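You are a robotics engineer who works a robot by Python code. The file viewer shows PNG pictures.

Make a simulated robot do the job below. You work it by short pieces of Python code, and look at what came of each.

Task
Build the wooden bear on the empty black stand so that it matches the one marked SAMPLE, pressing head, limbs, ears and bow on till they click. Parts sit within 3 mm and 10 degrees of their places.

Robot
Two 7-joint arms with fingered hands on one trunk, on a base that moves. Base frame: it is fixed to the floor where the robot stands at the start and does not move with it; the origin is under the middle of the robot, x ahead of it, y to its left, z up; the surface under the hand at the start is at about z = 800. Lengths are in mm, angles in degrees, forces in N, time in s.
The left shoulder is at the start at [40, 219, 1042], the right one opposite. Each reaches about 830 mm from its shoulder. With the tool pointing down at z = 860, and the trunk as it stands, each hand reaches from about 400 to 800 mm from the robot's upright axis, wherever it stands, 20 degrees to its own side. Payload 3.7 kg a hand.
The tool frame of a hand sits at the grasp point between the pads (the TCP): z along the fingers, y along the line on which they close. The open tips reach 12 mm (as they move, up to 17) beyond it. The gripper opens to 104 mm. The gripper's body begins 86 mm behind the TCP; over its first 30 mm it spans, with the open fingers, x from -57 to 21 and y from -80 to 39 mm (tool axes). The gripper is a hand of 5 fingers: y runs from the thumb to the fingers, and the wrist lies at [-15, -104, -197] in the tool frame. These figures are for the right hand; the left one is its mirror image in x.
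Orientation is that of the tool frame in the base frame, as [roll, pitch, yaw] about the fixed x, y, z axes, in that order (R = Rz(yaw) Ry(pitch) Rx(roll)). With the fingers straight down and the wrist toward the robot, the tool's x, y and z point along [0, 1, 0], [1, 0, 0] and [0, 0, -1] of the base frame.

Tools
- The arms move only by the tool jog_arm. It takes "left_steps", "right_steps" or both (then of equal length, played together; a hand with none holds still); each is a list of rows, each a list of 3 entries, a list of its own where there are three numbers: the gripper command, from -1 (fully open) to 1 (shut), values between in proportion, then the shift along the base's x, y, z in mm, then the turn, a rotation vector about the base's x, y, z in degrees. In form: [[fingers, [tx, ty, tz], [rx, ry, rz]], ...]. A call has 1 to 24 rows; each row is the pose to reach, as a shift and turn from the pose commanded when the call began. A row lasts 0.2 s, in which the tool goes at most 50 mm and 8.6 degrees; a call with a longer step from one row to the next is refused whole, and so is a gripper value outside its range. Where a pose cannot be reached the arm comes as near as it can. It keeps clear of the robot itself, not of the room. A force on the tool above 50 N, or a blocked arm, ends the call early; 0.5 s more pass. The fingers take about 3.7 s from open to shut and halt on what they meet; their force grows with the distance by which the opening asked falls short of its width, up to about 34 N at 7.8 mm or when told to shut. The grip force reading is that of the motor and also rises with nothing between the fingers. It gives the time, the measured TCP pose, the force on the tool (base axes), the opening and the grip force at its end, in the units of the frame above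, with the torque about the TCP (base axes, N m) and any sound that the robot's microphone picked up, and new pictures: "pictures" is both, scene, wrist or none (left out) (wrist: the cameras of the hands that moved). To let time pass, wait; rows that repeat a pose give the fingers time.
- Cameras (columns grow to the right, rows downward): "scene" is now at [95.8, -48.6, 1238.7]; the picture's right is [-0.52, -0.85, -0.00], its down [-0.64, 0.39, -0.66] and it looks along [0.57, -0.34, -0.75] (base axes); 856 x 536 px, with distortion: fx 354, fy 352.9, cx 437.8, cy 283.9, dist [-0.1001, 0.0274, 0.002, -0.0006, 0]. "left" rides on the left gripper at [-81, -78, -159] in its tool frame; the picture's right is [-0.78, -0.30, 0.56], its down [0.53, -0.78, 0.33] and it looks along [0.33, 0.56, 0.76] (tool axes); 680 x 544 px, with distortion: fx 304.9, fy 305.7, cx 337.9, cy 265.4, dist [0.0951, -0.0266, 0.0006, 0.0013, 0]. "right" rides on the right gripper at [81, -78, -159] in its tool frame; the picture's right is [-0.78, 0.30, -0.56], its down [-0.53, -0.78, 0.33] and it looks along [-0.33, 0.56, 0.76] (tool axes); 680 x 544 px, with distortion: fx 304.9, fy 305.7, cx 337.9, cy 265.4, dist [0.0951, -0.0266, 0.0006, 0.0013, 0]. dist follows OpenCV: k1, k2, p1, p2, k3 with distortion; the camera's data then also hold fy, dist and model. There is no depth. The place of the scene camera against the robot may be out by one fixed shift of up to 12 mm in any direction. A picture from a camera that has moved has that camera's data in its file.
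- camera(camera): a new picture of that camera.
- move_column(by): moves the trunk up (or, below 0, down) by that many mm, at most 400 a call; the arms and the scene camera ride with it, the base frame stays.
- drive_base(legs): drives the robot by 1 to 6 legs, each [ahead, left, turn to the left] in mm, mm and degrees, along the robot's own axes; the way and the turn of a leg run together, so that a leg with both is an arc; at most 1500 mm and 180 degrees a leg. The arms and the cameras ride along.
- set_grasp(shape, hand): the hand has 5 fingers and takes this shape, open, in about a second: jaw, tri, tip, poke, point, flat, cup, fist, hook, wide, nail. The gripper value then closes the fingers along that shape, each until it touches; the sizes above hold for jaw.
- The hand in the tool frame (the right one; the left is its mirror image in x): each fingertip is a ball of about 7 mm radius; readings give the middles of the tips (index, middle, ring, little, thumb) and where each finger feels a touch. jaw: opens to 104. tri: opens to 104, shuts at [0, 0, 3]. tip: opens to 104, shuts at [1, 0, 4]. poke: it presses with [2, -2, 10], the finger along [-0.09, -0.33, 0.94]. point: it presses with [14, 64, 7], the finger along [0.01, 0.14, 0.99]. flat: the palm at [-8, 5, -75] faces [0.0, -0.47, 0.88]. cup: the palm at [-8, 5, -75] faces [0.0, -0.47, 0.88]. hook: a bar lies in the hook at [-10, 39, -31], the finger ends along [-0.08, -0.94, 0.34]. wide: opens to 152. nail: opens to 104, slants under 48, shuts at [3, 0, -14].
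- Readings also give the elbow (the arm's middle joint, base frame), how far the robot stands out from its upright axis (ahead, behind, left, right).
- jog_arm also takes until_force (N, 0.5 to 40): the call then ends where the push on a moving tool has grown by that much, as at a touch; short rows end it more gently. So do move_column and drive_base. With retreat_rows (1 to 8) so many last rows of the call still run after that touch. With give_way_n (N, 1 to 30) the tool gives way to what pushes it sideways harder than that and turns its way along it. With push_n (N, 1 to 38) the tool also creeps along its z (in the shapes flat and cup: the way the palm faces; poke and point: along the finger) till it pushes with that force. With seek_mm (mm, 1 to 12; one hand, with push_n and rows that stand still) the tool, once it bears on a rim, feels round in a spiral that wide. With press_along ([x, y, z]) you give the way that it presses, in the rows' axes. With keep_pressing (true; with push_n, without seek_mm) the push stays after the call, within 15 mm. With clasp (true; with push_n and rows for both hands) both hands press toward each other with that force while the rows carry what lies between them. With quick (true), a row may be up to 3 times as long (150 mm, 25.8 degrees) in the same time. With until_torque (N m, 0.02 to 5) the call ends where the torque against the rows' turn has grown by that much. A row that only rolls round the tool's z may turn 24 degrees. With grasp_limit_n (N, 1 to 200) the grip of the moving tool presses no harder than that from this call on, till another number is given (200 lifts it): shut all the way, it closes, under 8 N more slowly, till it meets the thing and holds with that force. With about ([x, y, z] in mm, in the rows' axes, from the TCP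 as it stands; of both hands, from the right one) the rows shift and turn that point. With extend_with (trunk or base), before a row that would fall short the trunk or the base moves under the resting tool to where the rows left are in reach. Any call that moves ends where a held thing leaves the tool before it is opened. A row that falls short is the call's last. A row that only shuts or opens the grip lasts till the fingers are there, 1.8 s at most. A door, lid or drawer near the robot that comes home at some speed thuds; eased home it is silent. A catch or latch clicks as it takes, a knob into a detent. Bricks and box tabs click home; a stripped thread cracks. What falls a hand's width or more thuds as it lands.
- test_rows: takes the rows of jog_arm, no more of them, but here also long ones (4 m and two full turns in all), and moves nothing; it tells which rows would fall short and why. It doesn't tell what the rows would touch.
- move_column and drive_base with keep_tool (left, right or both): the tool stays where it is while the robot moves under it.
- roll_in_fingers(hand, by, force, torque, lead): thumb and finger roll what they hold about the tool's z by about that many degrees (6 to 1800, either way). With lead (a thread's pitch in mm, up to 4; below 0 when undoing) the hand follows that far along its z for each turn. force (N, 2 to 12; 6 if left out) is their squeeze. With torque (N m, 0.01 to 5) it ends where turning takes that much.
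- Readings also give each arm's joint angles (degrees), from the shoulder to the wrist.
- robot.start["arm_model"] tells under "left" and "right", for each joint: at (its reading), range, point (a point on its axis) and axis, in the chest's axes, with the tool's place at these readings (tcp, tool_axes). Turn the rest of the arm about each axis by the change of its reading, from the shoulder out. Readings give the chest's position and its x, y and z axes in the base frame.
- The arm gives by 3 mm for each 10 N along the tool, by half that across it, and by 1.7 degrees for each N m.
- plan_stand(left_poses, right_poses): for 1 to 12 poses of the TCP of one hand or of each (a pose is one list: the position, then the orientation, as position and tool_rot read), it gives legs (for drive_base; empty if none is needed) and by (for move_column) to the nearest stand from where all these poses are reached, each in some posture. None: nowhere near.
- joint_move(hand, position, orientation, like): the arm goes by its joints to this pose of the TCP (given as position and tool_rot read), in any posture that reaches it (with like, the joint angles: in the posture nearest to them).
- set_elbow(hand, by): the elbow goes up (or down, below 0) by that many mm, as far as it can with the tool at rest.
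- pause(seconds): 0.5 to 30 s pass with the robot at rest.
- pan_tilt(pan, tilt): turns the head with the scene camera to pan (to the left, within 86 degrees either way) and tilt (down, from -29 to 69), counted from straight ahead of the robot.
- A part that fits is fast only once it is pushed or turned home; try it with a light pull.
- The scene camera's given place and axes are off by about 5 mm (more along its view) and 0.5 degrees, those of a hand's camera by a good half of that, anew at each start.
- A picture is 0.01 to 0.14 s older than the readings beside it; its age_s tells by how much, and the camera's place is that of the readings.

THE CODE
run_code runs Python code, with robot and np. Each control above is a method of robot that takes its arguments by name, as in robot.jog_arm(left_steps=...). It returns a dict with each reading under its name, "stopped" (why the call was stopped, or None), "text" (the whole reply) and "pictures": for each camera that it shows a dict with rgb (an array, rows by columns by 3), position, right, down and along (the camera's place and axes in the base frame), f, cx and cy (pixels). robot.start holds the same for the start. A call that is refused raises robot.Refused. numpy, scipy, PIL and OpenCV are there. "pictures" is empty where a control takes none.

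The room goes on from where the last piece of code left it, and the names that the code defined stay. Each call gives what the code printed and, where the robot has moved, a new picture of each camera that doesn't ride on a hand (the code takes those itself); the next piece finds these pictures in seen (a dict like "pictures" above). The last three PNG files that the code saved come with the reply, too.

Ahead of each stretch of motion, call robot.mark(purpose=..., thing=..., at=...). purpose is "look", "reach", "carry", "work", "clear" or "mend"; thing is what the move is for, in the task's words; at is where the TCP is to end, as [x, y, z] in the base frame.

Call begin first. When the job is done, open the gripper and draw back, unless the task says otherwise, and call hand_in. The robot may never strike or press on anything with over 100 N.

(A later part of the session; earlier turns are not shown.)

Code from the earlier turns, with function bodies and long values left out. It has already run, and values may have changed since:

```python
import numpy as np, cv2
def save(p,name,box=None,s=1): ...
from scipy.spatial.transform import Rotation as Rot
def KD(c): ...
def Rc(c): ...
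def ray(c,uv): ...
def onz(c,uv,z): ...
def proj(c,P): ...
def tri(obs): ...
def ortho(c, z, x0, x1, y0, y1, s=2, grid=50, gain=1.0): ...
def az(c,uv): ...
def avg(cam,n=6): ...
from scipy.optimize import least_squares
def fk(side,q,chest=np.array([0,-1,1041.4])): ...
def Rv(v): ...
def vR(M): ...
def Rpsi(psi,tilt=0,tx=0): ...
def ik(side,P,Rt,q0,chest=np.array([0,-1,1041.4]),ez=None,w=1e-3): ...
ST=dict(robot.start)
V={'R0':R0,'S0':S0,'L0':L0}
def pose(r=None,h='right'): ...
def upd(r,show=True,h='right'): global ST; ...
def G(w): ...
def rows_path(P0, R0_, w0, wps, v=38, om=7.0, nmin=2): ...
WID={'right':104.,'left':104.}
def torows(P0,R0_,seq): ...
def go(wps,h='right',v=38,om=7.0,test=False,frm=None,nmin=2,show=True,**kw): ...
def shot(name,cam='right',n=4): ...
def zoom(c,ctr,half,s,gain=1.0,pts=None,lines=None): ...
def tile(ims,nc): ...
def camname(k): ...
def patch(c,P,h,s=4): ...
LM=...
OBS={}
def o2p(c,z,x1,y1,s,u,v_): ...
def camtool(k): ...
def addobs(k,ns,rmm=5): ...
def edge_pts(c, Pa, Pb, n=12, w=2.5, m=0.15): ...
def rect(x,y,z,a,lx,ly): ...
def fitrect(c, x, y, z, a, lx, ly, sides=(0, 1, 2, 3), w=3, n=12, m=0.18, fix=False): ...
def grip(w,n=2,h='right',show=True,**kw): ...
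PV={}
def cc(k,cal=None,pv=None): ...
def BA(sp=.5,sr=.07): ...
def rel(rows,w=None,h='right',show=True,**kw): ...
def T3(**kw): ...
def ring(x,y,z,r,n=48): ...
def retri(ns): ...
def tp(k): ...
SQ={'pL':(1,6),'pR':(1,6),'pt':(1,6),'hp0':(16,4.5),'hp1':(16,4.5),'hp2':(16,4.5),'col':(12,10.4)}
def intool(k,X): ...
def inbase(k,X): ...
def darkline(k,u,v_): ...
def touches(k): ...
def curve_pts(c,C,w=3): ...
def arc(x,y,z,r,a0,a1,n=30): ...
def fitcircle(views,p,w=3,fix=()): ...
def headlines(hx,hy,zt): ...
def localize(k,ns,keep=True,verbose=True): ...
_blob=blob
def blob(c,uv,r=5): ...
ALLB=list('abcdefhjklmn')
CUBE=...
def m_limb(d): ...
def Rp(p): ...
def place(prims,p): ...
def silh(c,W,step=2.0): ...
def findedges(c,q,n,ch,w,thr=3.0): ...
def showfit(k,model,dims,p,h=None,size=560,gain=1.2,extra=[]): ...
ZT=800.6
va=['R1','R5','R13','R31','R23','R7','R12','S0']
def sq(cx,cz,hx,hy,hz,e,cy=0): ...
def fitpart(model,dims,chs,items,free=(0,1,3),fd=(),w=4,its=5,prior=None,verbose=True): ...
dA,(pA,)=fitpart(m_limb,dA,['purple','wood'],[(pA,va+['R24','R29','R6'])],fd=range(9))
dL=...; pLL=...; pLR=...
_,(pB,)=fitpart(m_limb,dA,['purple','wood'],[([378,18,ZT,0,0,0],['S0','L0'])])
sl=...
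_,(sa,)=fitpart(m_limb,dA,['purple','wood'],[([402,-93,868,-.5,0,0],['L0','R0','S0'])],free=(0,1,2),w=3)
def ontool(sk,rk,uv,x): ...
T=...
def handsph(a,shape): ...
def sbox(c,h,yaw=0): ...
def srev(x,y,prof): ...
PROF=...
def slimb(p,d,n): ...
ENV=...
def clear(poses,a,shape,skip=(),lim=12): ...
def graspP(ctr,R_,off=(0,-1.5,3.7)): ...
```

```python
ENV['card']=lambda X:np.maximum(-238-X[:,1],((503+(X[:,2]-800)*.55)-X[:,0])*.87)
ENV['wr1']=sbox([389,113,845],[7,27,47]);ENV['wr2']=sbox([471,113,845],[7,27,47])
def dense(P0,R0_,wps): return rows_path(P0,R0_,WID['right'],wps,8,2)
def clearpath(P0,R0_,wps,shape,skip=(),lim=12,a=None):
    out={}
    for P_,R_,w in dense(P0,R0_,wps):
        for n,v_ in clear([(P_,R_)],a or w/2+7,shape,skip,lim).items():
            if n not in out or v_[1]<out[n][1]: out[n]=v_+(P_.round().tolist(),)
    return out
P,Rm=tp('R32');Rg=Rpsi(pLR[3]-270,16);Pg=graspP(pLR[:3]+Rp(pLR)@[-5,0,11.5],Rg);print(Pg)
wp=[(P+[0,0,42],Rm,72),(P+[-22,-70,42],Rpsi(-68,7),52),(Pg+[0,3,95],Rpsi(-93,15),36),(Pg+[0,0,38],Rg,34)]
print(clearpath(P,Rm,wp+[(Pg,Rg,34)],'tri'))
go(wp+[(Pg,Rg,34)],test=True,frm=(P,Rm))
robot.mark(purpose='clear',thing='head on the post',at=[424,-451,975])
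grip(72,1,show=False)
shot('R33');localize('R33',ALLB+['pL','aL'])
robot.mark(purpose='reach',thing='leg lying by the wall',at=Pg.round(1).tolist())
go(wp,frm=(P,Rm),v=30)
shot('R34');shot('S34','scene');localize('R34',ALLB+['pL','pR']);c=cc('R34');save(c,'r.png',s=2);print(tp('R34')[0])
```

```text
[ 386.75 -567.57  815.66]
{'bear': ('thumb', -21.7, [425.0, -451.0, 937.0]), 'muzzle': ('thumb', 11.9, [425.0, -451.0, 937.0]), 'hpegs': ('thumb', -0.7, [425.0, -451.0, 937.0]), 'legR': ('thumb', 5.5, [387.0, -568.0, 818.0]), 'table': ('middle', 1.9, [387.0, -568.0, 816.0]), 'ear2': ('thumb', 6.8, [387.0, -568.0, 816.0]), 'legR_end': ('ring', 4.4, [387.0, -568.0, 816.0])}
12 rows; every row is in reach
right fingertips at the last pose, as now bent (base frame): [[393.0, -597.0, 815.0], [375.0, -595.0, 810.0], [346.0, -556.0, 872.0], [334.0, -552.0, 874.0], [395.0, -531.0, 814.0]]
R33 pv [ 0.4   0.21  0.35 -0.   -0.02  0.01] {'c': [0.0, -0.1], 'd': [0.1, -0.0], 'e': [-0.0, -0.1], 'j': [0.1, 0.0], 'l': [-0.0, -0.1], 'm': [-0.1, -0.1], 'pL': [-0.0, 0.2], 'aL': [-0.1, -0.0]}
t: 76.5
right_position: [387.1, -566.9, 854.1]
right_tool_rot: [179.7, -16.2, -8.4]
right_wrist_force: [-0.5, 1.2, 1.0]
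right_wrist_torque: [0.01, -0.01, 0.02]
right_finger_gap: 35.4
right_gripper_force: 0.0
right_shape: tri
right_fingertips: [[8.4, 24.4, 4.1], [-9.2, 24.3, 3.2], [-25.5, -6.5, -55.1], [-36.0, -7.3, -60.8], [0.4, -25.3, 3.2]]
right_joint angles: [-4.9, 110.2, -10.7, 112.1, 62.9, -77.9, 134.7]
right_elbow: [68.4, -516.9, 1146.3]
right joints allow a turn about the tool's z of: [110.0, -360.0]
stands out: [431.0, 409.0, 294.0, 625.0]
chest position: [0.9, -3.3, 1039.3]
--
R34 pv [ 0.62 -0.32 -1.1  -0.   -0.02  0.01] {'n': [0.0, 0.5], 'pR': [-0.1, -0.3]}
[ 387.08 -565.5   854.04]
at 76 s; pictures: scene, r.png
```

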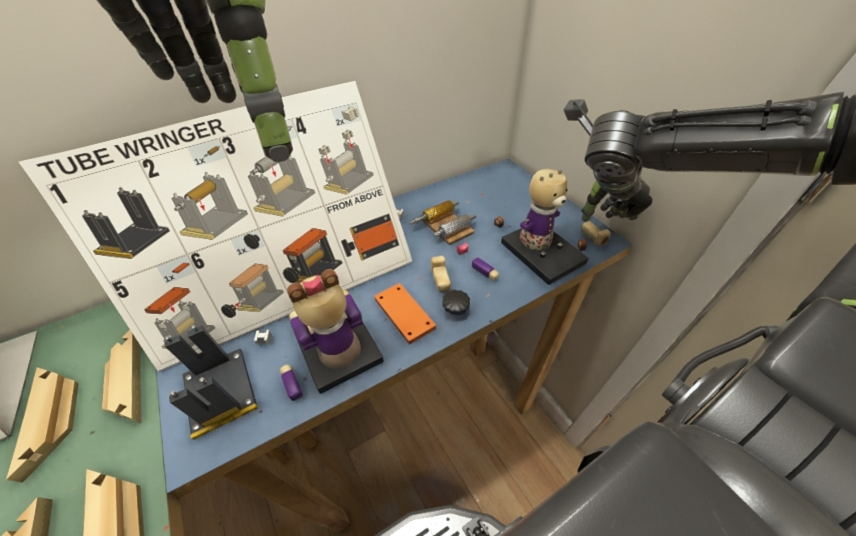

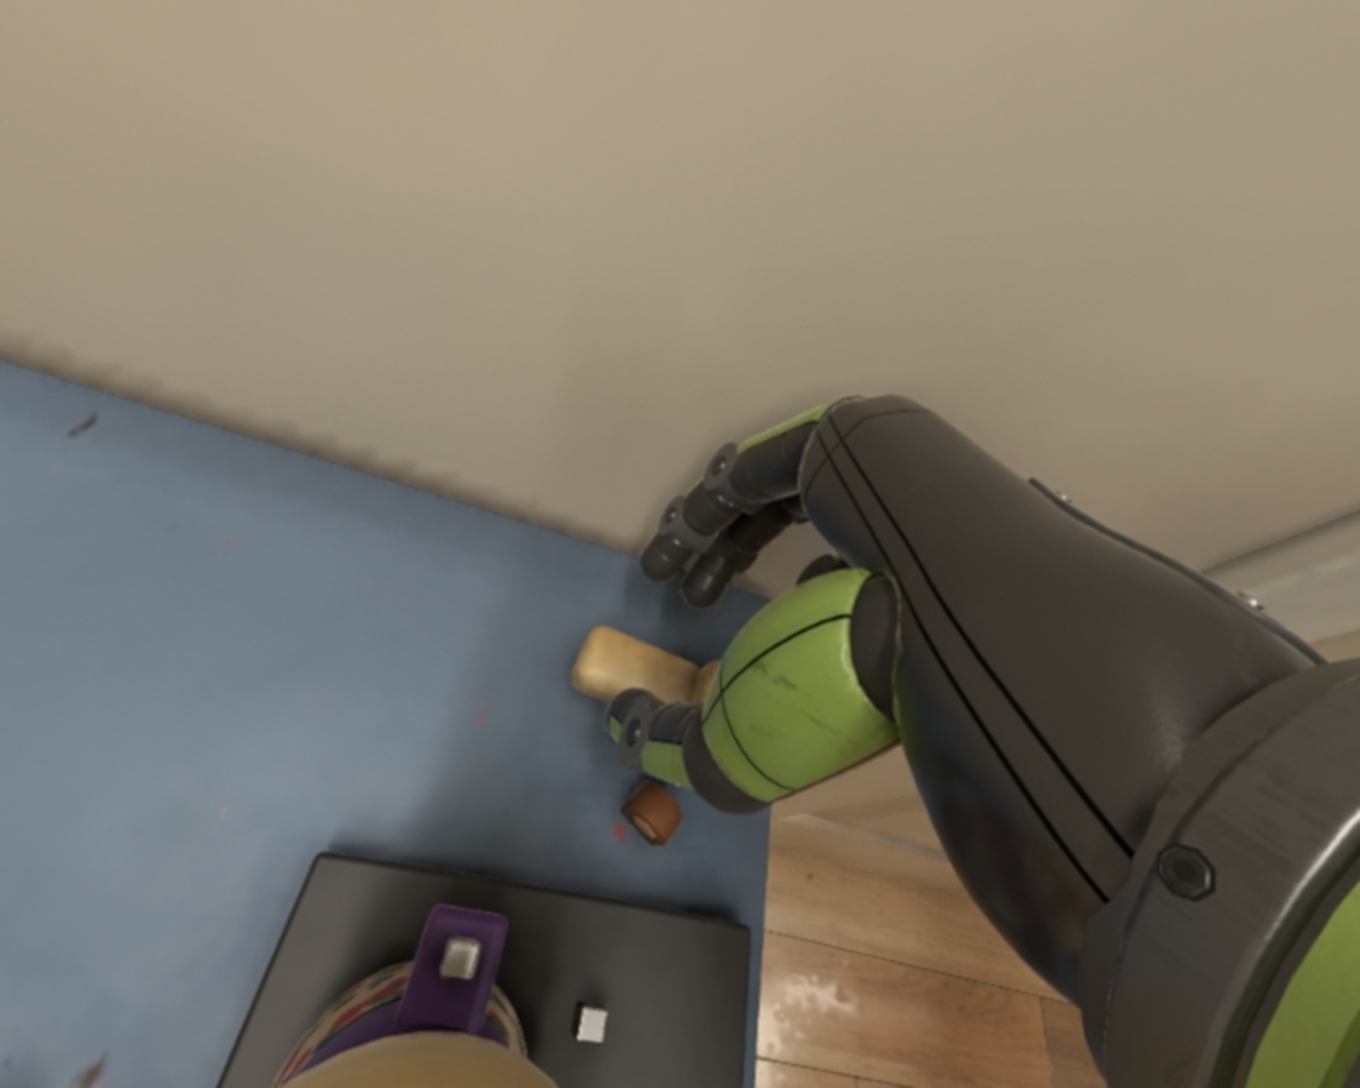

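```python
LM['p']=onz(cc('R34'),(309.2,415.7),ZT)
for k,uv in dict(R34=(309.2,415.7),R1=(252.5,471.3),R5=(285,433.5),R12=(271,413.5),R13=(320.4,423.8)).items(): OBS[(k,'p')]=_blob(V[k],np.array(uv),4);print(k,OBS[(k,'p')])
OBS[('R34','m')]=blob(V['R34'],np.array([41.5,212.5]),11)
LM['aR']=np.array([421.5,-483.7,876]);SQ['aR']=(1,5.8)
for k in('R34','R15','R18','R19','R22'):
    if proj(cc(k),LM['aR'])[0]<25: continue
    p_,e=fitrect(cc(k),*LM['aR'],1,6,6,w=4);print('aR',k,p_,e);OBS[(k,'aR')]=proj(cc(k),[p_[0],p_[1],876])
for k in('R34','R1','R5','R12','R23','R2','R3'):
    c=cc(k);sd={'R34':(0,1,2),'R2':(0,1,3),'R3':(0,1,3)}.get(k,(0,1,2,3))
    p_,e=fitrect(c,397.5,-449.6,816.3,.55,126.5,95,sides=sd,w=3,n=60,m=.02);Q=rect(p_[0],p_[1],816.3,*p_[2:]);print(k,Q[1],Q[2],e)
del OBS[('R20','eL')]
BA()
for n in ['pt','pL','pR','aL','aR']: print(n,LM[n])
print(PV['R34'],tp('R34')[0])
def handmask(k,a,shape,grow=2.5):
    c=cc(k);N,S=handsph(a,shape);X=inbase(k,S[:,:3]);m=np.zeros(c['rgb'].shape[:2],np.uint8)
    for n,x,r in zip(N,X,S[:,3]):
        if n in('thumb','palm'):
            u=proj(c,x+CUBE[::7]/np.linalg.norm(CUBE[::7],axis=1,keepdims=True)*(r+grow));u=u[u[:,0]>-5000]
            if len(u)>3: cv2.fillConvexPoly(m,cv2.convexHull(u.astype(np.int32)),1)
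    V[k]['mask']=m>0
handmask('R34',24,'tri')
print(fitpart(m_limb,dL,['wood',None],[(pLR,['R34'])])[1])
_,(pLR,)=fitpart(m_limb,dL,['wood','wood'],[(pLR,['R1','R5','R12','S0','R34'])])
im=V['R34']['rgb'].copy();im[V['R34']['mask']]=im[V['R34']['mask']]*.6+[90,0,0]
save(tile([im,showfit('R34',m_limb,dL,pLR)],2),'a.png')
```

```text
R34 [309.21 415.12]
R1 [252.33 471.09]
R5 [285.06 433.27]
R12 [270.6  412.97]
R13 [320.26 423.74]
aR R34 [ 421.43 -482.84    0.24    5.8     5.03] 0.1
R34 [ 461.64 -495.78  816.3 ] [ 334.64 -497.13  816.3 ] 0.05
R1 [ 461.56 -496.89  816.3 ] [ 334.11 -498.04  816.3 ] 0.05
R5 [ 461.14 -497.04  816.3 ] [ 334.53 -497.83  816.3 ] 0.16
R12 [ 461.22 -496.45  816.3 ] [ 334.01 -497.69  816.3 ] 0.06
R23 [ 461.4 -496.4  816.3] [ 334.19 -497.66  816.3 ] 0.07
R2 [ 461.54 -496.89  816.3 ] [ 335.04 -498.06  816.3 ] 0.01
R3 [ 461.51 -496.76  816.3 ] [ 335.01 -497.87  816.3 ] 0.0
right [ 1.08  2.01  3.47  0.39 -0.14 -0.22] +- [0.49 0.34 0.68 0.05 0.05 0.06]
scene [-8.14 -5.24 -7.46  0.06 -0.27 -0.51] +- [1.89 1.6  1.61 0.14 0.17 0.13]
left [ 0.3  -1.01 -0.43  0.03 -0.11 -0.09] +- [1.29 1.27 1.41 0.13 0.16 0.12]
table 800.7547202107054 0.8122867306426399 rms 0.45539606207665473
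  res R1 hp2 [0.61 0.52]
pt [ 420.98 -449.43  910.28]
pL [ 380.42 -428.83  825.09]
pR [ 380.8  -470.77  825.38]
aL [ 420.8  -415.47  876.4 ]
aR [ 420.98 -482.47  876.11]
[ 0.05 -0.27 -0.91  0.    0.02 -0.01] [ 386.4  -565.42  854.25]
n 50 med 0.14 sd [0.13 0.1  0.53] pose [ 382.8  -565.43  800.6   172.35    0.      0.  ]
[array([ 382.8 , -565.43,  800.6 ,  172.35,    0.  ,    0.  ])]
n 515 med 0.21 sd [0.04 0.05 0.18] pose [ 382.77 -565.4   800.6   171.61    0.      0.  ]
at 76 s; pictures: a.png
```

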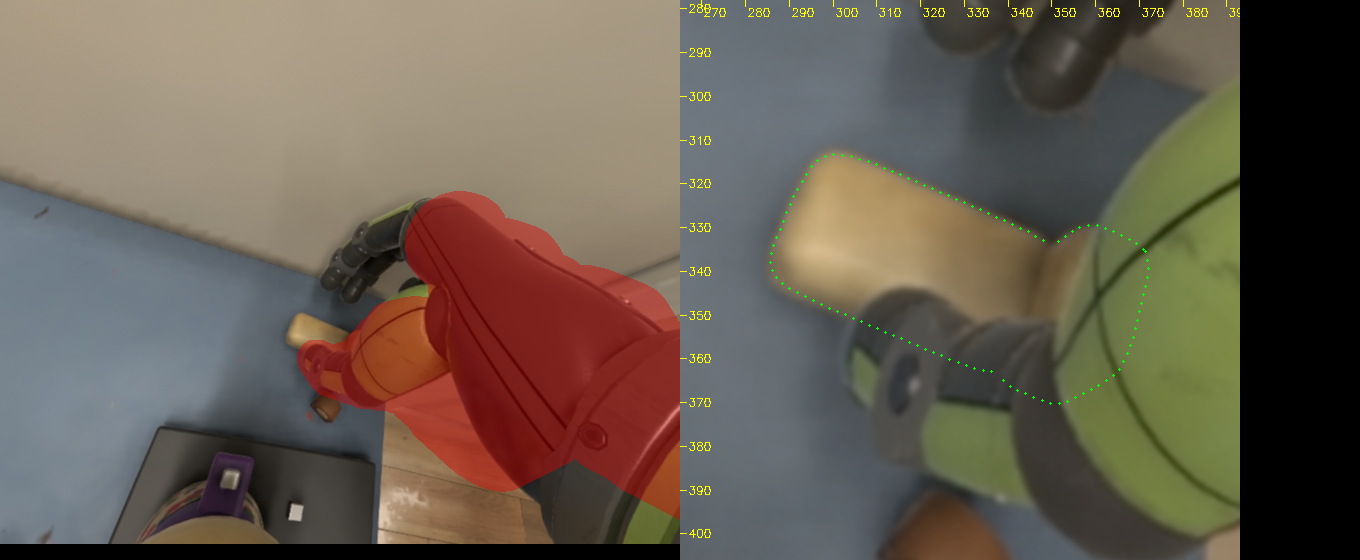

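```python
P,Rm=tp('R34')
go([([386.5,-566.5,816.2],Rm,32)],v=16,frm=(P,Rm),show=False)
ALLB+=['p']
shot('R35');localize('R35',ALLB+['pR','aR']);print(ST['right_wrist_force'],ST.get('right_touch'),ST['stands out'])
grip(0,1,grasp_limit_n=22)
shot('R36');localize('R36',ALLB+['pR','aR']);print(tp('R36')[0],touches('R36'))
handmask('R35',22,'tri');handmask('R36',15,'tri')
fitpart(m_limb,dL,['wood',None],[(pLR,['R35'])])
_,(ph,)=fitpart(m_limb,dL,['wood',None],[(pLR,['R36'])])
save(tile([showfit('R35',m_limb,dL,pLR,h=70),showfit('R36',m_limb,dL,ph,h=70)],2),'a.png')
```

```text
R35 pv [ 0.68 -0.68  0.65 -0.01  0.02 -0.04] {'n': [0.9, -0.2], 'pR': [0.0, 0.4], 'aR': [-0.3, -0.2]}
[0.4, 0.1, -0.1] None [431.0, 409.0, 294.0, 625.0]
t: 79.2
right_position: [387.0, -567.8, 816.8]
right_tool_rot: [179.7, -16.1, -8.4]
right_wrist_force: [0.2, 0.0, 0.4]
right_mean force: [-0.09, -0.1, 0.39]
right_wrist_torque: [-0.02, -0.05, 0.01]
right_finger_gap: 16.1
right_gripper_force: 21.8
right_shape: tri
right_fingertips: [[9.1, 16.5, 3.6], [-9.8, 15.5, 4.5], [-24.5, -6.7, -61.5], [-35.0, -7.6, -67.4], [0.6, -15.7, 3.5]]
right_touch: [[8.8, 12.1, 5.3], [-8.8, 11.5, 4.1], -, -, [-0.1, -10.1, 2.8]]
right_joint angles: [-11.3, 106.2, -8.3, 111.5, 57.5, -77.0, 137.6]
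right_elbow: [76.4, -527.0, 1120.8]
right joints allow a turn about the tool's z of: [110.0, -360.0]
stands out: [431.0, 409.0, 293.0, 620.0]
chest position: [0.9, -3.2, 1039.3]
--
R36 pv [ 0.6  -0.58  0.49 -0.03  0.02 -0.02] {'n': [1.0, -0.3], 'aR': [-0.3, 0.0]}
[ 387.47 -565.8   817.66] [[395.5, -579.2, 815.0], [378.5, -576.1, 811.3], None, None, [389.6, -555.9, 814.9]]
n 50 med 0.24 sd [0.12 0.1  0.58] pose [ 383.08 -565.17  800.6   172.44    0.      0.  ]
n 46 med 0.18 sd [0.13 0.1  0.58] pose [ 383.04 -566.21  800.6   172.99    0.      0.  ]
at 79 s; pictures: scene, a.png
```

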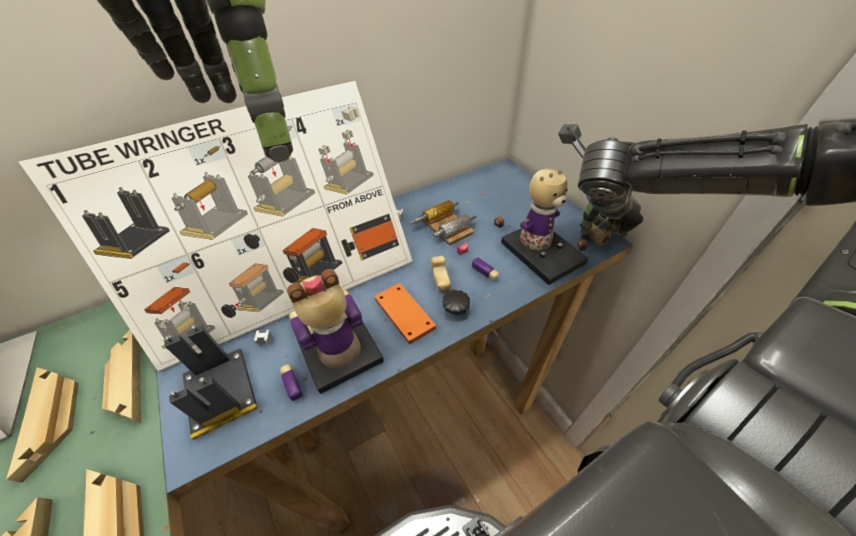

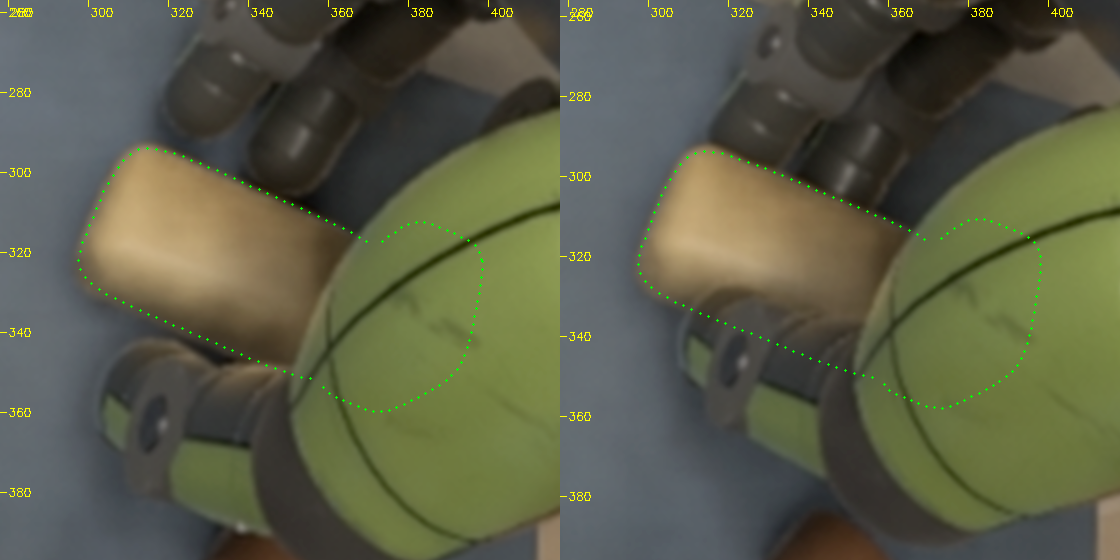

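```python
def held(k,p,sock):
    P,Rm=tp(k);return dict(t=Rm.T@(p[:3]-P),R=Rm.T@Rp(p),s=Rm.T@(p[:3]+Rp(p)@np.array(sock)-P))
def partpose(k,Hh):
    P,Rm=tp(k);e=Rot.from_matrix(Rm@Hh['R']).as_euler('ZYX',degrees=True);return np.r_[P+Rm@Hh['t'],e]
def toolfor(Hh,sockpos,yaw):
    Rt=Rv([0,0,yaw])@Hh['R'].T;return np.array(sockpos,float)-Rt@Hh['s'],Rt
SL=np.array([-13.7,0,0]);ph[3]-=.3
Hh=held('R36',ph,SL);P,Rm=tp('R36')
tgt,Rt=toolfor(Hh,LM['pR']+[0,0,6],180.55);print(tgt)
for n in('legR','legR_end'): ENV.pop(n)
wp=[(P+[0,2,28],Rm,0),(P+[-10,45,42],Rv([0,0,4])@Rm,0),(tgt,Rt,0)]
print(clearpath(P,Rm,wp+[(tgt-[0,0,15],Rt,0)],'tri',a=16))
robot.mark(purpose='carry',thing='leg onto the right peg of the stand',at=(tgt-[0,0,15]).round(1).tolist())
go(wp,v=24,frm=(P,Rm))
shot('R37');shot('S37','scene');localize('R37',ALLB+['pL','aL']);handmask('R37',15,'tri')
pp=partpose('R37',Hh);print(pp)
_,(p2,)=fitpart(m_limb,dL,['wood',None],[(pp,['R37'])],w=2.6)
print('socket',p2[:3]+Rp(p2)@SL,'peg',LM['pR'])
save(cc('R37'),'r.png',s=2)
save(tile([showfit('R37',m_limb,dL,pp,h=70),showfit('S37',m_limb,dL,pp,h=40,extra=[LM['pR'],LM['pL']])],2),'a.png')
```

```text
[ 371.44 -469.9   848.44]
{'table': ('middle', 8.5, [387.0, -566.0, 822.0]), 'muzzle': ('thumb', 6.9, [375.0, -500.0, 858.0]), 'stand': ('middle', 3.7, [371.0, -470.0, 833.0])}
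t: 81.3
right_position: [373.2, -474.2, 847.0]
right_tool_rot: [179.7, -16.0, -0.8]
right_wrist_force: [0.1, 0.0, 0.1]
right_wrist_torque: [-0.01, -0.01, -0.04]
right_finger_gap: 15.5
right_gripper_force: 21.4
right_shape: tri
right_fingertips: [[8.7, 15.3, 3.5], [-9.8, 15.5, 4.5], [-24.8, -4.7, -64.8], [-36.8, -6.1, -70.0], [0.2, -14.0, 3.7]]
right_touch: [[8.6, 10.4, 6.3], [-9.7, 11.3, 3.4], [-29.0, 14.8, -27.6], -, [0.0, -9.8, 3.5]]
right_joint angles: [-10.7, 111.2, -2.9, 128.3, 60.5, -83.3, 144.6]
right_elbow: [80.0, -514.2, 1151.2]
right joints allow a turn about the tool's z of: [100.0, -360.0]
stands out: [431.0, 408.0, 293.0, 595.0]
chest position: [0.9, -3.0, 1039.6]
--
R37 pv [ 0.51  0.16 -0.31  0.01 -0.01  0.06] {'d': [0.2, -0.0], 'j': [-0.0, -0.1], 'l': [0.0, -0.1], 'm': [-0.9, 0.3], 'pL': [0.1, 0.1]}
[ 367.08 -474.01  829.72 -179.62   -0.17    0.14]
n 19 med 0.21 sd [0.49 0.12 0.66] pose [ 367.02 -473.79  829.72 -174.52   -0.17    0.14]
socket [ 380.66 -472.48  829.67] peg [ 380.8  -470.77  825.38]
at 81 s; pictures: scene, r.png, a.png
```

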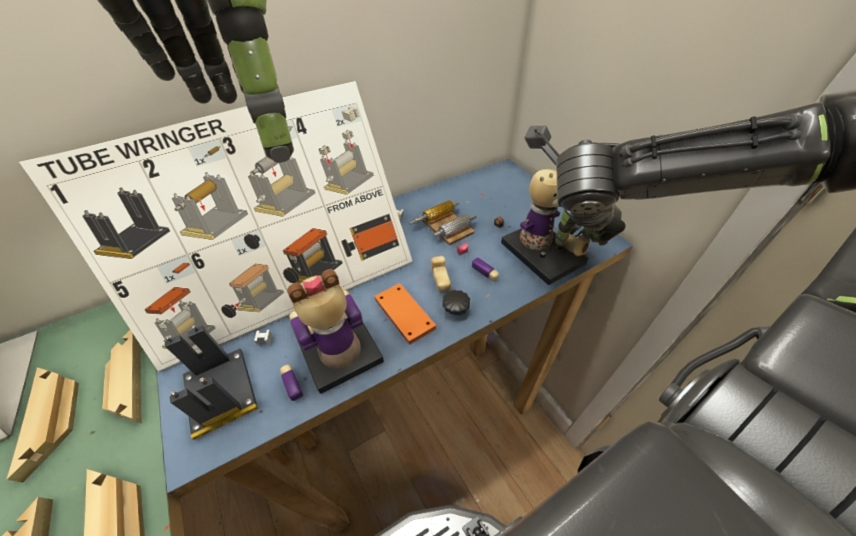

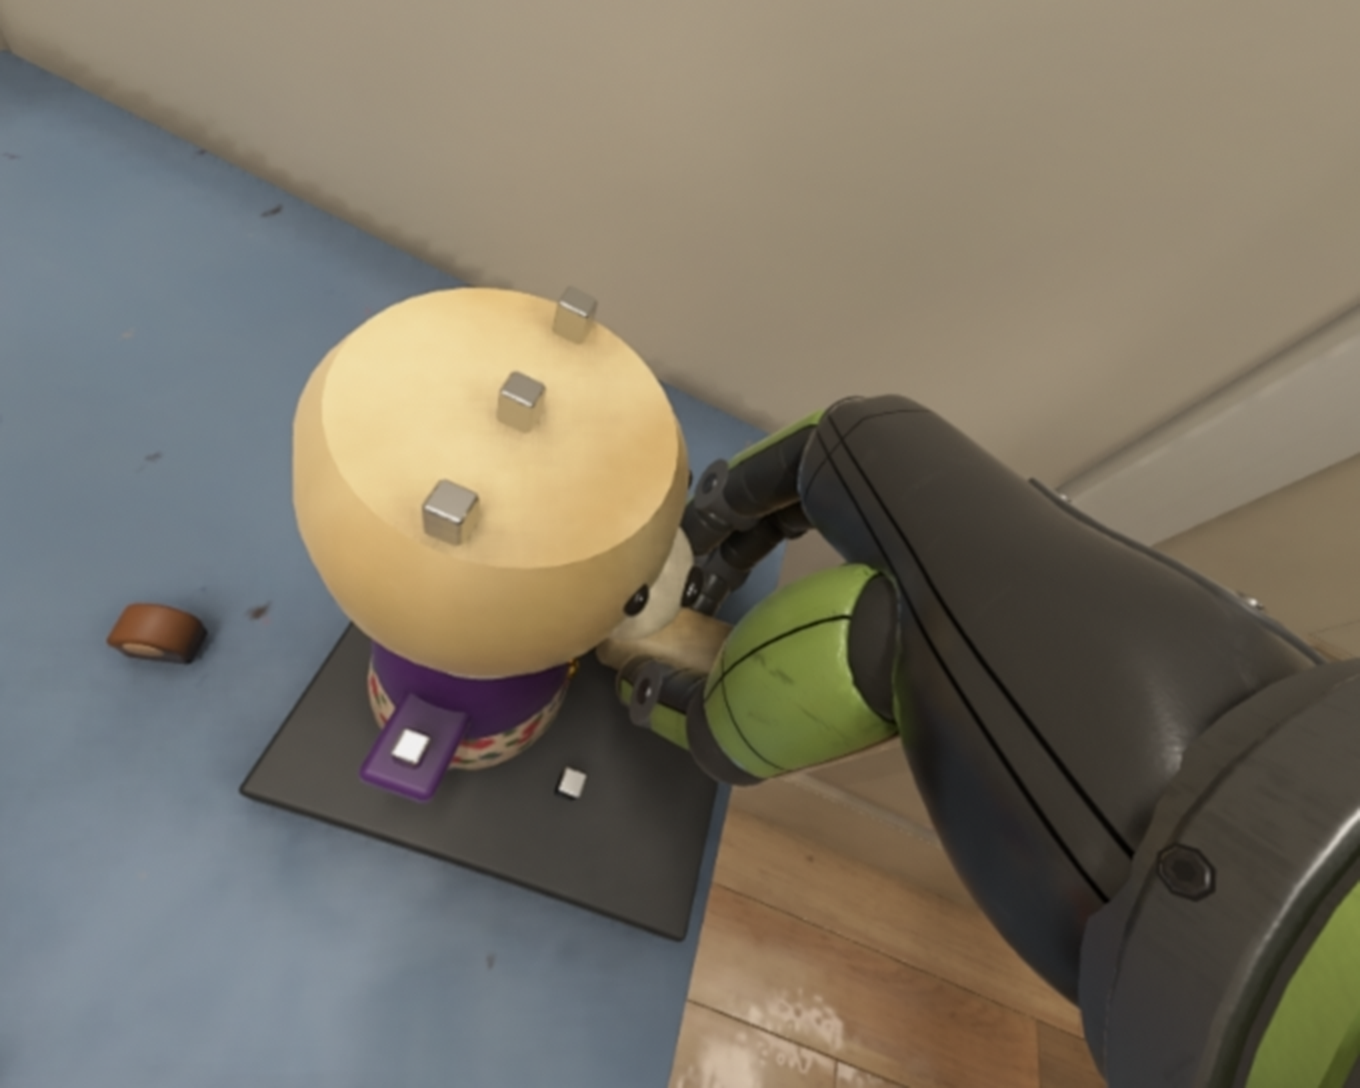

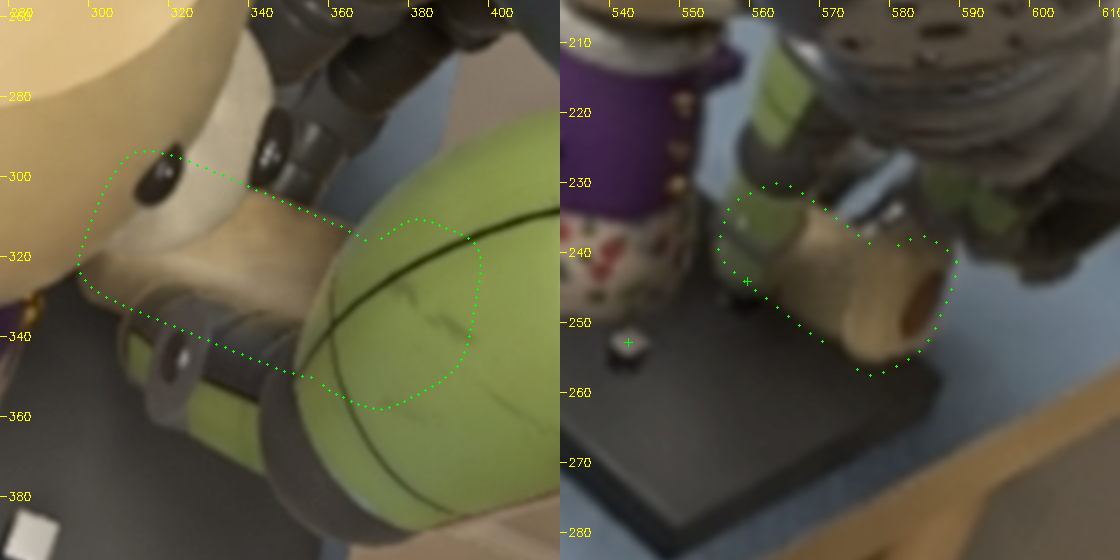

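```python
def addmask(k,poly):
    m=V[k].get('mask');m=np.zeros(V[k]['rgb'].shape[:2],np.uint8) if m is None else m.astype(np.uint8)
    cv2.fillPoly(m,[np.array(poly,np.int32)],1);V[k]['mask']=m>0
def locscene(k,ref='S0'):
    # register a scene picture to the first one by static features
    a=cv2.cvtColor(V[ref]['rgb'],7);b=cv2.cvtColor(V[k]['rgb'],7);m=np.zeros_like(a)
    cv2.fillPoly(m,[np.array([(165,380),(412,268),(400,205),(450,195),(480,235),(455,250),(475,320),(175,485)])],255);cv2.circle(m,(628,250),10,255,-1)
    p0=cv2.goodFeaturesToTrack(a,150,.03,5,mask=m);p1,st,er=cv2.calcOpticalFlowPyrLK(a,b,p0,None,winSize=(11,11),maxLevel=1)
    ok=(st.ravel()>0)&(er.ravel()<7);X=np.array([onz(cc(ref),u,812) for u in p0[ok,0]]);U=p1[ok,0]
    s=least_squares(lambda d:np.r_[((proj(cc(k,pv=d),X)-U)/.2).ravel(),d/[.7,.7,.7,.07,.07,.07]],np.zeros(6),loss='soft_l1');PV[k]=s.x
    return ok.sum(),s.x
print(locscene('S37'),locscene('S1'))
addmask('R37',[(280,250),(348,250),(348,300),(338,308),(322,320),(303,323),(280,342)])
addmask('S37',[(550,215),(575,215),(568,232),(567,241),(560,248),(550,246)])
_,(p2,)=fitpart(m_limb,dL,['wood','wood'],[(pp,['R37','S37'])],free=range(6),w=4,prior=np.array([3,3,3,8,12,12]))
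print('socket',p2[:3]+Rp(p2)@SL,'peg',LM['pR']);print(touches('R37'))
for t in touches('R37'):
    if t: print((np.array(t)-p2[:3])@Rp(p2))
save(tile([showfit('R37',m_limb,dL,p2,h=55,size=800,gain=1.6),showfit('S37',m_limb,dL,p2,h=28,size=800,gain=1.6,extra=[LM['pR'],LM['pL']])],2),'a.png')
```

```text
(np.int64(78), array([ 0.1 , -0.07,  0.04,  0.  , -0.01,  0.  ])) (np.int64(80), array([ 0.15, -0.05,  0.11,  0.  , -0.  , -0.02]))
n 67 med 0.19 sd [0.59 0.68 0.59 1.21 1.37 3.12] pose [ 367.07 -472.85  831.64 -177.53   -5.15   -0.46]
socket [ 380.7  -472.27  830.41] peg [ 380.8  -470.77  825.38]
[[381.3, -483.5, 843.1], [362.9, -484.2, 840.9], [335.8, -487.2, 865.4], None, [372.6, -463.2, 843.4]]
[-12.67  11.15  12.74]
[ 5.47 11.09  8.89]
[34.76 12.74 30.87]
[-4.86 -9.5  12.17]
at 81 s; pictures: a.png
```

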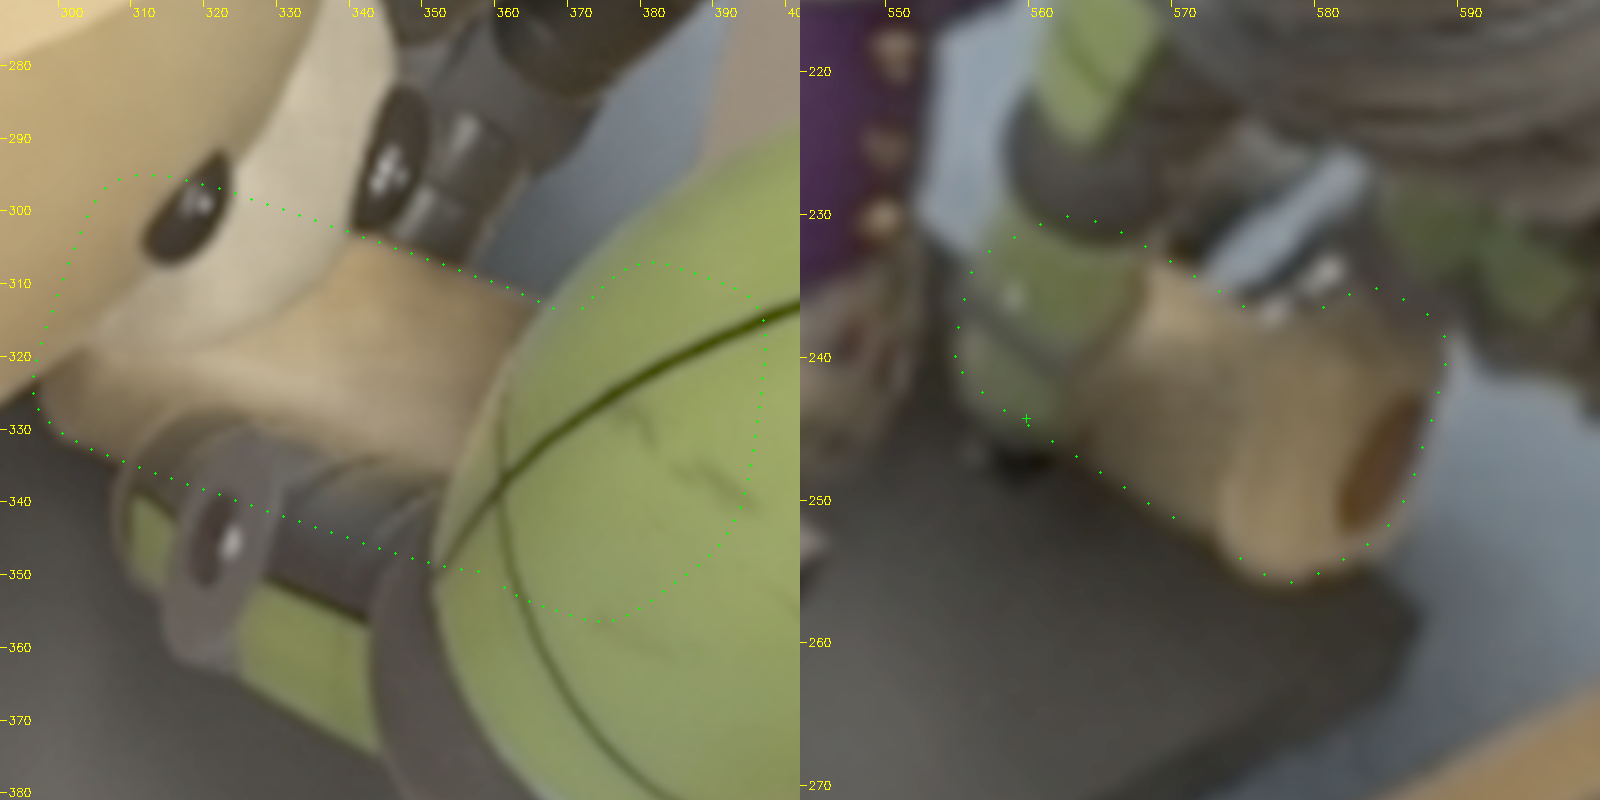

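```python
def lower(k,Hh,peg,yaw,zs,uf=4,nfix=2,**kw):
    P,Rm=tp(k);s0=P+Rm@Hh['s'];Rt=Rv([0,0,yaw])@Hh['R'].T;rv=vR(Rt@Rm.T);rows=[]
    for i,z in enumerate(zs):
        f=min(1,(i+1)/nfix);s=np.r_[s0[:2]+(np.array(peg[:2])-s0[:2])*f,z];rows.append(list(s-Rv(rv*f)@Rm@Hh['s']-P)+list(rv*f))
    print('shift',np.array(peg[:2])-s0[:2],'turn',rv)
    return rel(rows,until_force=uf,**kw)
p3=p2.copy();p3[4]=-4;p3[3]=-178;p3[2]-=.4;p3[1]-=.1
Hh=held('R37',p3,SL)
lower('R37',Hh,LM['pR'],180.55,[830,828.5,826.5,824.5,822.5,820.5,818.5,817,816])
shot('R38');shot('S38','scene');localize('R38',ALLB+['pL','aL']);locscene('S38');pp=partpose('R38',Hh);print(pp,'socket',inbase('R38',Hh['s']))
save(tile([showfit('R38',m_limb,dL,pp,h=55,size=700,gain=1.6),showfit('S38',m_limb,dL,pp,h=28,size=700,gain=1.6,extra=[LM['pR'],LM['pL']])],2),'a.png')
```

```text
shift [0.08 1.71] turn [-0.37 -4.01 -1.43]
t: 83.0
right_position: [370.9, -470.5, 843.0]
right_tool_rot: [179.7, -20.2, -2.3]
right_wrist_force: [-0.4, -0.2, 1.8]
right_wrist_torque: [-0.02, -0.01, 0.0]
right_finger_gap: 15.6
right_gripper_force: 22.4
right_shape: tri
right_fingertips: [[8.7, 15.3, 3.5], [-9.8, 15.5, 4.5], [-24.8, -4.7, -64.8], [-36.8, -6.1, -70.0], [0.2, -14.0, 3.7]]
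right_touch: [[8.1, 10.1, 6.4], [-9.2, 11.4, 4.5], -, -, [0.4, -9.6, 2.9]]
right_joint angles: [-9.2, 109.1, -5.3, 130.9, 55.8, -84.2, 150.0]
right_elbow: [76.1, -517.7, 1137.4]
right joints allow a turn about the tool's z of: [40.0, -360.0]
stands out: [431.0, 409.0, 293.0, 598.0]
chest position: [0.7, -2.9, 1039.6]
stopped in row 6 (right hand): the force on the tool changed by as much as was asked; the commanded pose now lies on the row's line, as far along as the tool got
--
STOPPED stopped in row 6 (right hand): the force on the tool changed by as much as was asked; the commanded pose now lies on the row's line, as far along as the tool got
R38 pv [ 1.16 -0.88 -0.24 -0.01 -0.01  0.01] {'d': [0.2, -0.2], 'j': [-0.1, 0.0], 'l': [0.1, -0.2], 'm': [-0.4, 0.4], 'pL': [-0.0, -0.1]}
[ 367.02 -469.93  826.59 -179.47    0.23   -0.12] socket [ 380.72 -469.81  826.65]
at 83 s; pictures: scene, a.png
```

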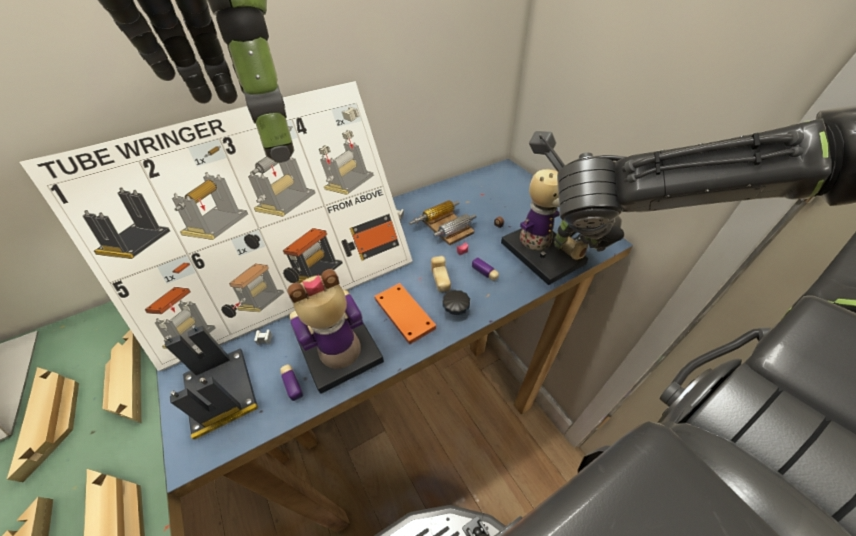

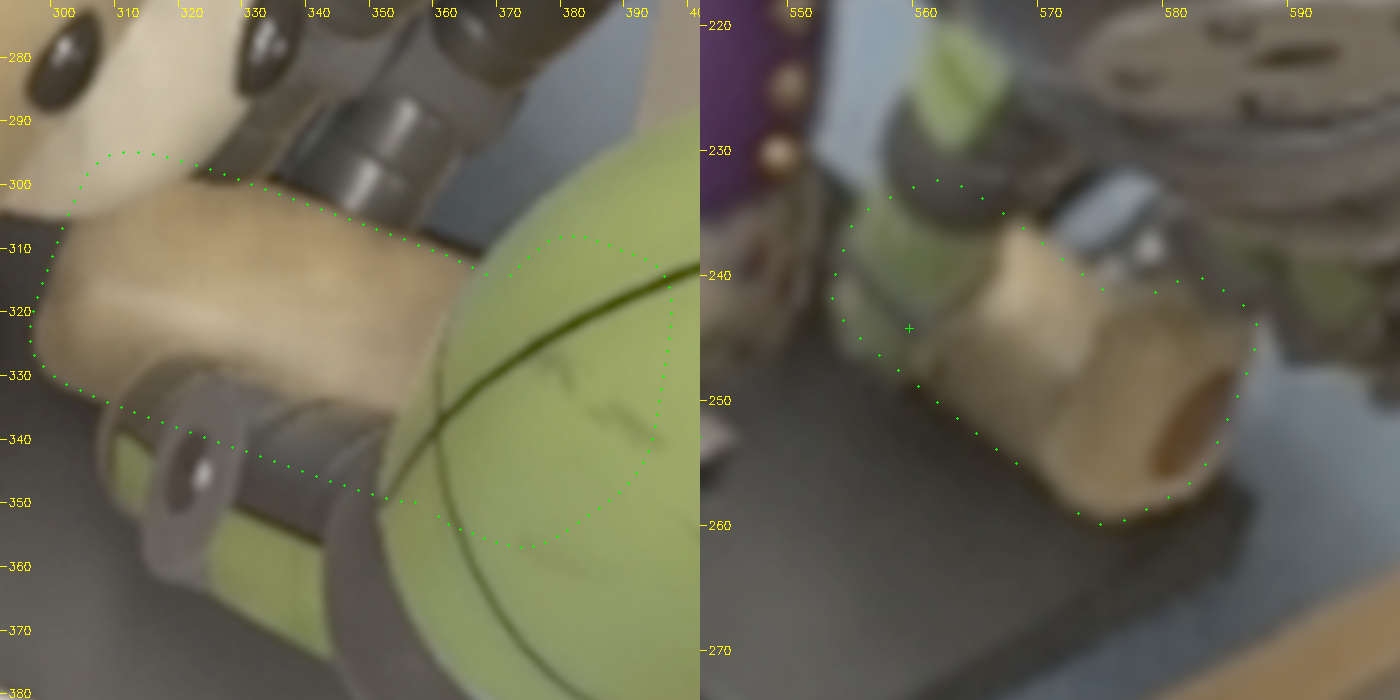

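```python
robot.mark(purpose='work',thing='leg, pressed on its peg till it clicks',at=[371,-471,833])
rel([[0,0,0]]*2,push_n=15,seek_mm=3,press_along=[0,0,-1])
shot('R39');shot('S39','scene');localize('R39',ALLB+['pL','aL']);locscene('S39');pp=partpose('R39',Hh);print(pp,'socket',inbase('R39',Hh['s']))
ideal=np.r_[LM['pR'][:2]-(Rv([0,0,180.55])@SL)[:2],816.6,180.55,0,0]
save(tile([showfit('R39',m_limb,dL,ideal,h=55,size=700,gain=1.6),showfit('S39',m_limb,dL,ideal,h=28,size=700,gain=1.6,extra=[LM['pR'],LM['pL']])],2),'a.png')
```

```text
t: 99.8
right_position: [371.7, -475.2, 841.0]
right_tool_rot: [178.9, -25.5, -2.2]
right_wrist_force: [-0.1, 0.8, 7.9]
right_mean force: [-0.66, -0.68, 5.66]
right_wrist_torque: [0.04, -0.06, 0.02]
right_finger_gap: 15.5
right_gripper_force: 22.0
right_shape: tri
right_fingertips: [[9.5, 14.2, 2.6], [-6.8, 14.6, 3.3], [-25.4, -3.8, -65.8], [-36.8, -4.6, -69.7], [0.7, -14.3, 3.4]]
right_touch: [[9.0, 10.0, 5.6], [-7.2, 11.1, 2.8], -, -, [0.6, -10.8, 3.0]]
right_joint angles: [-1.8, 107.0, -14.9, 133.3, 48.0, -82.9, 154.4]
right_elbow: [63.5, -523.4, 1129.1]
right joints allow a turn about the tool's z of: [30.0, -100.0]
the right tool went since the first touch: [-0.4, -5.6, -2.3]
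stands out: [430.0, 409.0, 294.0, 601.0]
chest position: [-1.6, -0.7, 1039.9]
--
R39 pv [ 0.35  0.19  0.14 -0.01  0.01 -0.03] {'c': [0.1, -0.1], 'd': [0.3, -0.1], 'j': [-0.1, 0.0], 'pL': [0.1, -0.0], 'aL': [-0.3, 0.1]}
[ 368.2  -475.69  823.72 -179.73    5.63    0.76] socket [ 381.83 -475.62  825.06]
at 100 s; pictures: scene, a.png
```

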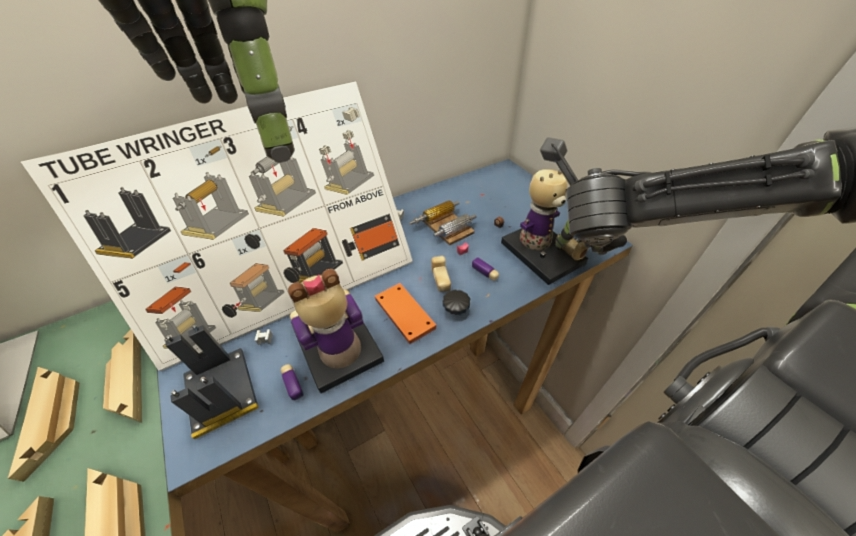

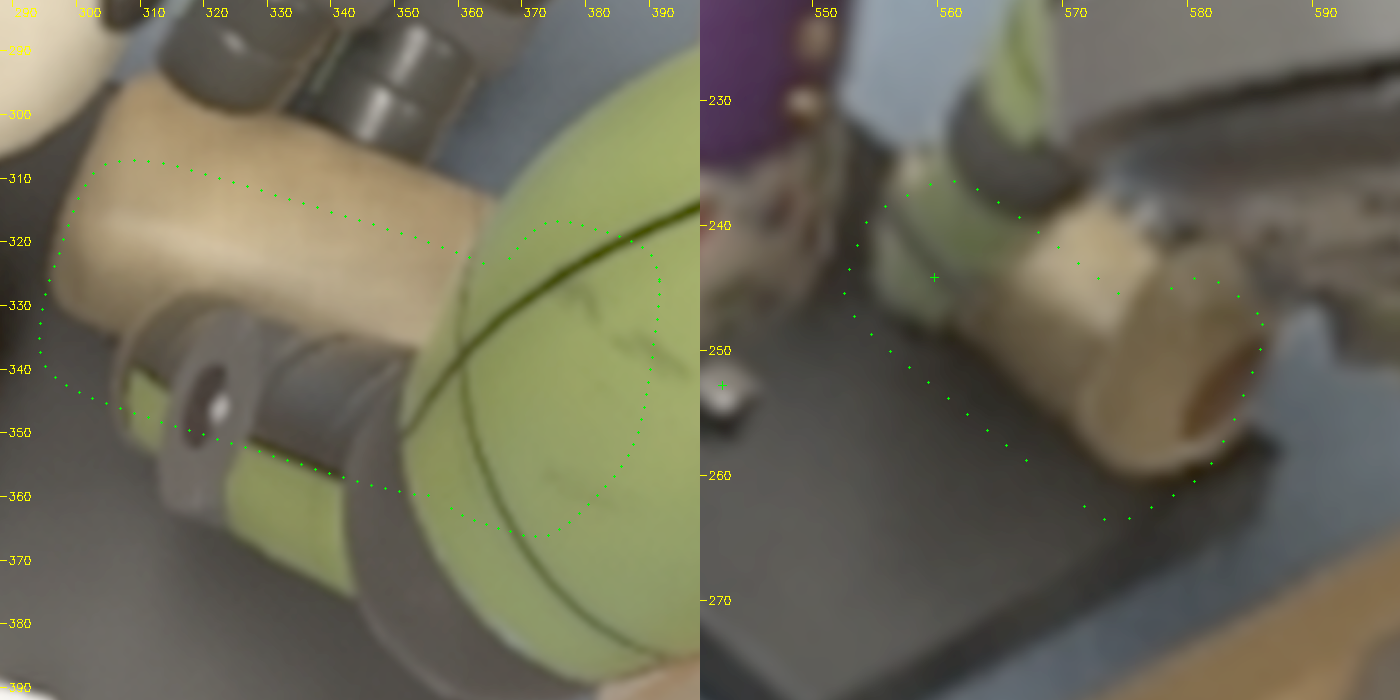

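```python
handmask('R39',15,'tri');addmask('R39',[(311,280),(311,295),(318,301),(330,301),(338,290)])
handmask('R38',15,'tri');addmask('R38',[(280,250),(335,250),(335,290),(323,301),(305,308),(280,308)])
addmask('S39',[(550,215),(575,215),(573,237),(566,243),(561,250),(550,248)]);addmask('S39',[(572,225),(600,225),(600,250),(587,246),(584,241),(578,242),(572,236)])
addmask('S38',[(550,215),(575,215),(568,235),(567,242),(560,250),(550,248)])
pr=np.array([3,3,3,8,12,12])
for k in('38','39'):
    pp=partpose('R'+k,Hh)
    _,(p2,)=fitpart(m_limb,dL,['wood','wood'],[(pp,['R'+k,'S'+k])],free=range(6),w=3,prior=pr)
    print('  socket',p2[:3]+Rp(p2)@SL,'peg in part',(LM['pR']-p2[:3])@Rp(p2),[((np.array(t)-p2[:3])@Rp(p2)).round(1).tolist() for t in touches('R'+k) if t])
for k in('R37','R38','R39'): print(fitrect(cc(k),397.5,-449.6,816.6,.55,126.5,95,sides=(0,2,3),w=3,n=60,m=.02,fix=True),fitrect(cc(k),*LM['pL'],1,6,6))
save(tile([showfit('R39',m_limb,dL,p2,h=55,size=800,gain=1.6,extra=[LM['pR']]),showfit('S39',m_limb,dL,p2,h=28,size=800,gain=1.9,extra=[LM['pR'],LM['pL']])],2),'a.png')
save(cc('R39'),'r.png',s=2)
```

```text
n 76 med 0.19 sd [0.27 0.64 0.65 1.02 1.27 2.84] pose [ 366.22 -469.45  827.83 -179.46   -1.67   -0.57]
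  socket [ 379.91 -469.32  827.43] peg in part [-14.64   1.48  -2.01] [[-13.0, 11.1, 11.9], [3.8, 11.5, 7.3], [-5.5, -9.0, 11.9]]
n 75 med 0.17 sd [0.34 0.71 0.71 1.14 1.73 3.44] pose [ 367.76 -473.51  825.37 -181.29    2.78   -3.78]
  socket [ 381.44 -473.82  826.03] peg in part [-12.96  -2.99  -0.82] [[-13.2, 11.3, 13.6], [2.9, 12.4, 9.9], [-4.9, -9.5, 10.9]]
(array([ 397.25, -448.98,    0.64,  126.5 ,   95.  ]), 0.11) (array([ 380.5 , -428.83,    0.14,    6.23,    6.35]), 0.0)
(array([ 397.11, -448.77,    0.71,  126.5 ,   95.  ]), 0.11) (array([ 380.39, -428.8 ,    0.39,    6.23,    6.36]), 0.0)
(array([ 397.12, -448.94,    0.66,  126.5 ,   95.  ]), 0.12) (array([ 380.48, -428.8 ,    0.23,    6.09,    6.34]), 0.0)
at 100 s; pictures: a.png, r.png
```

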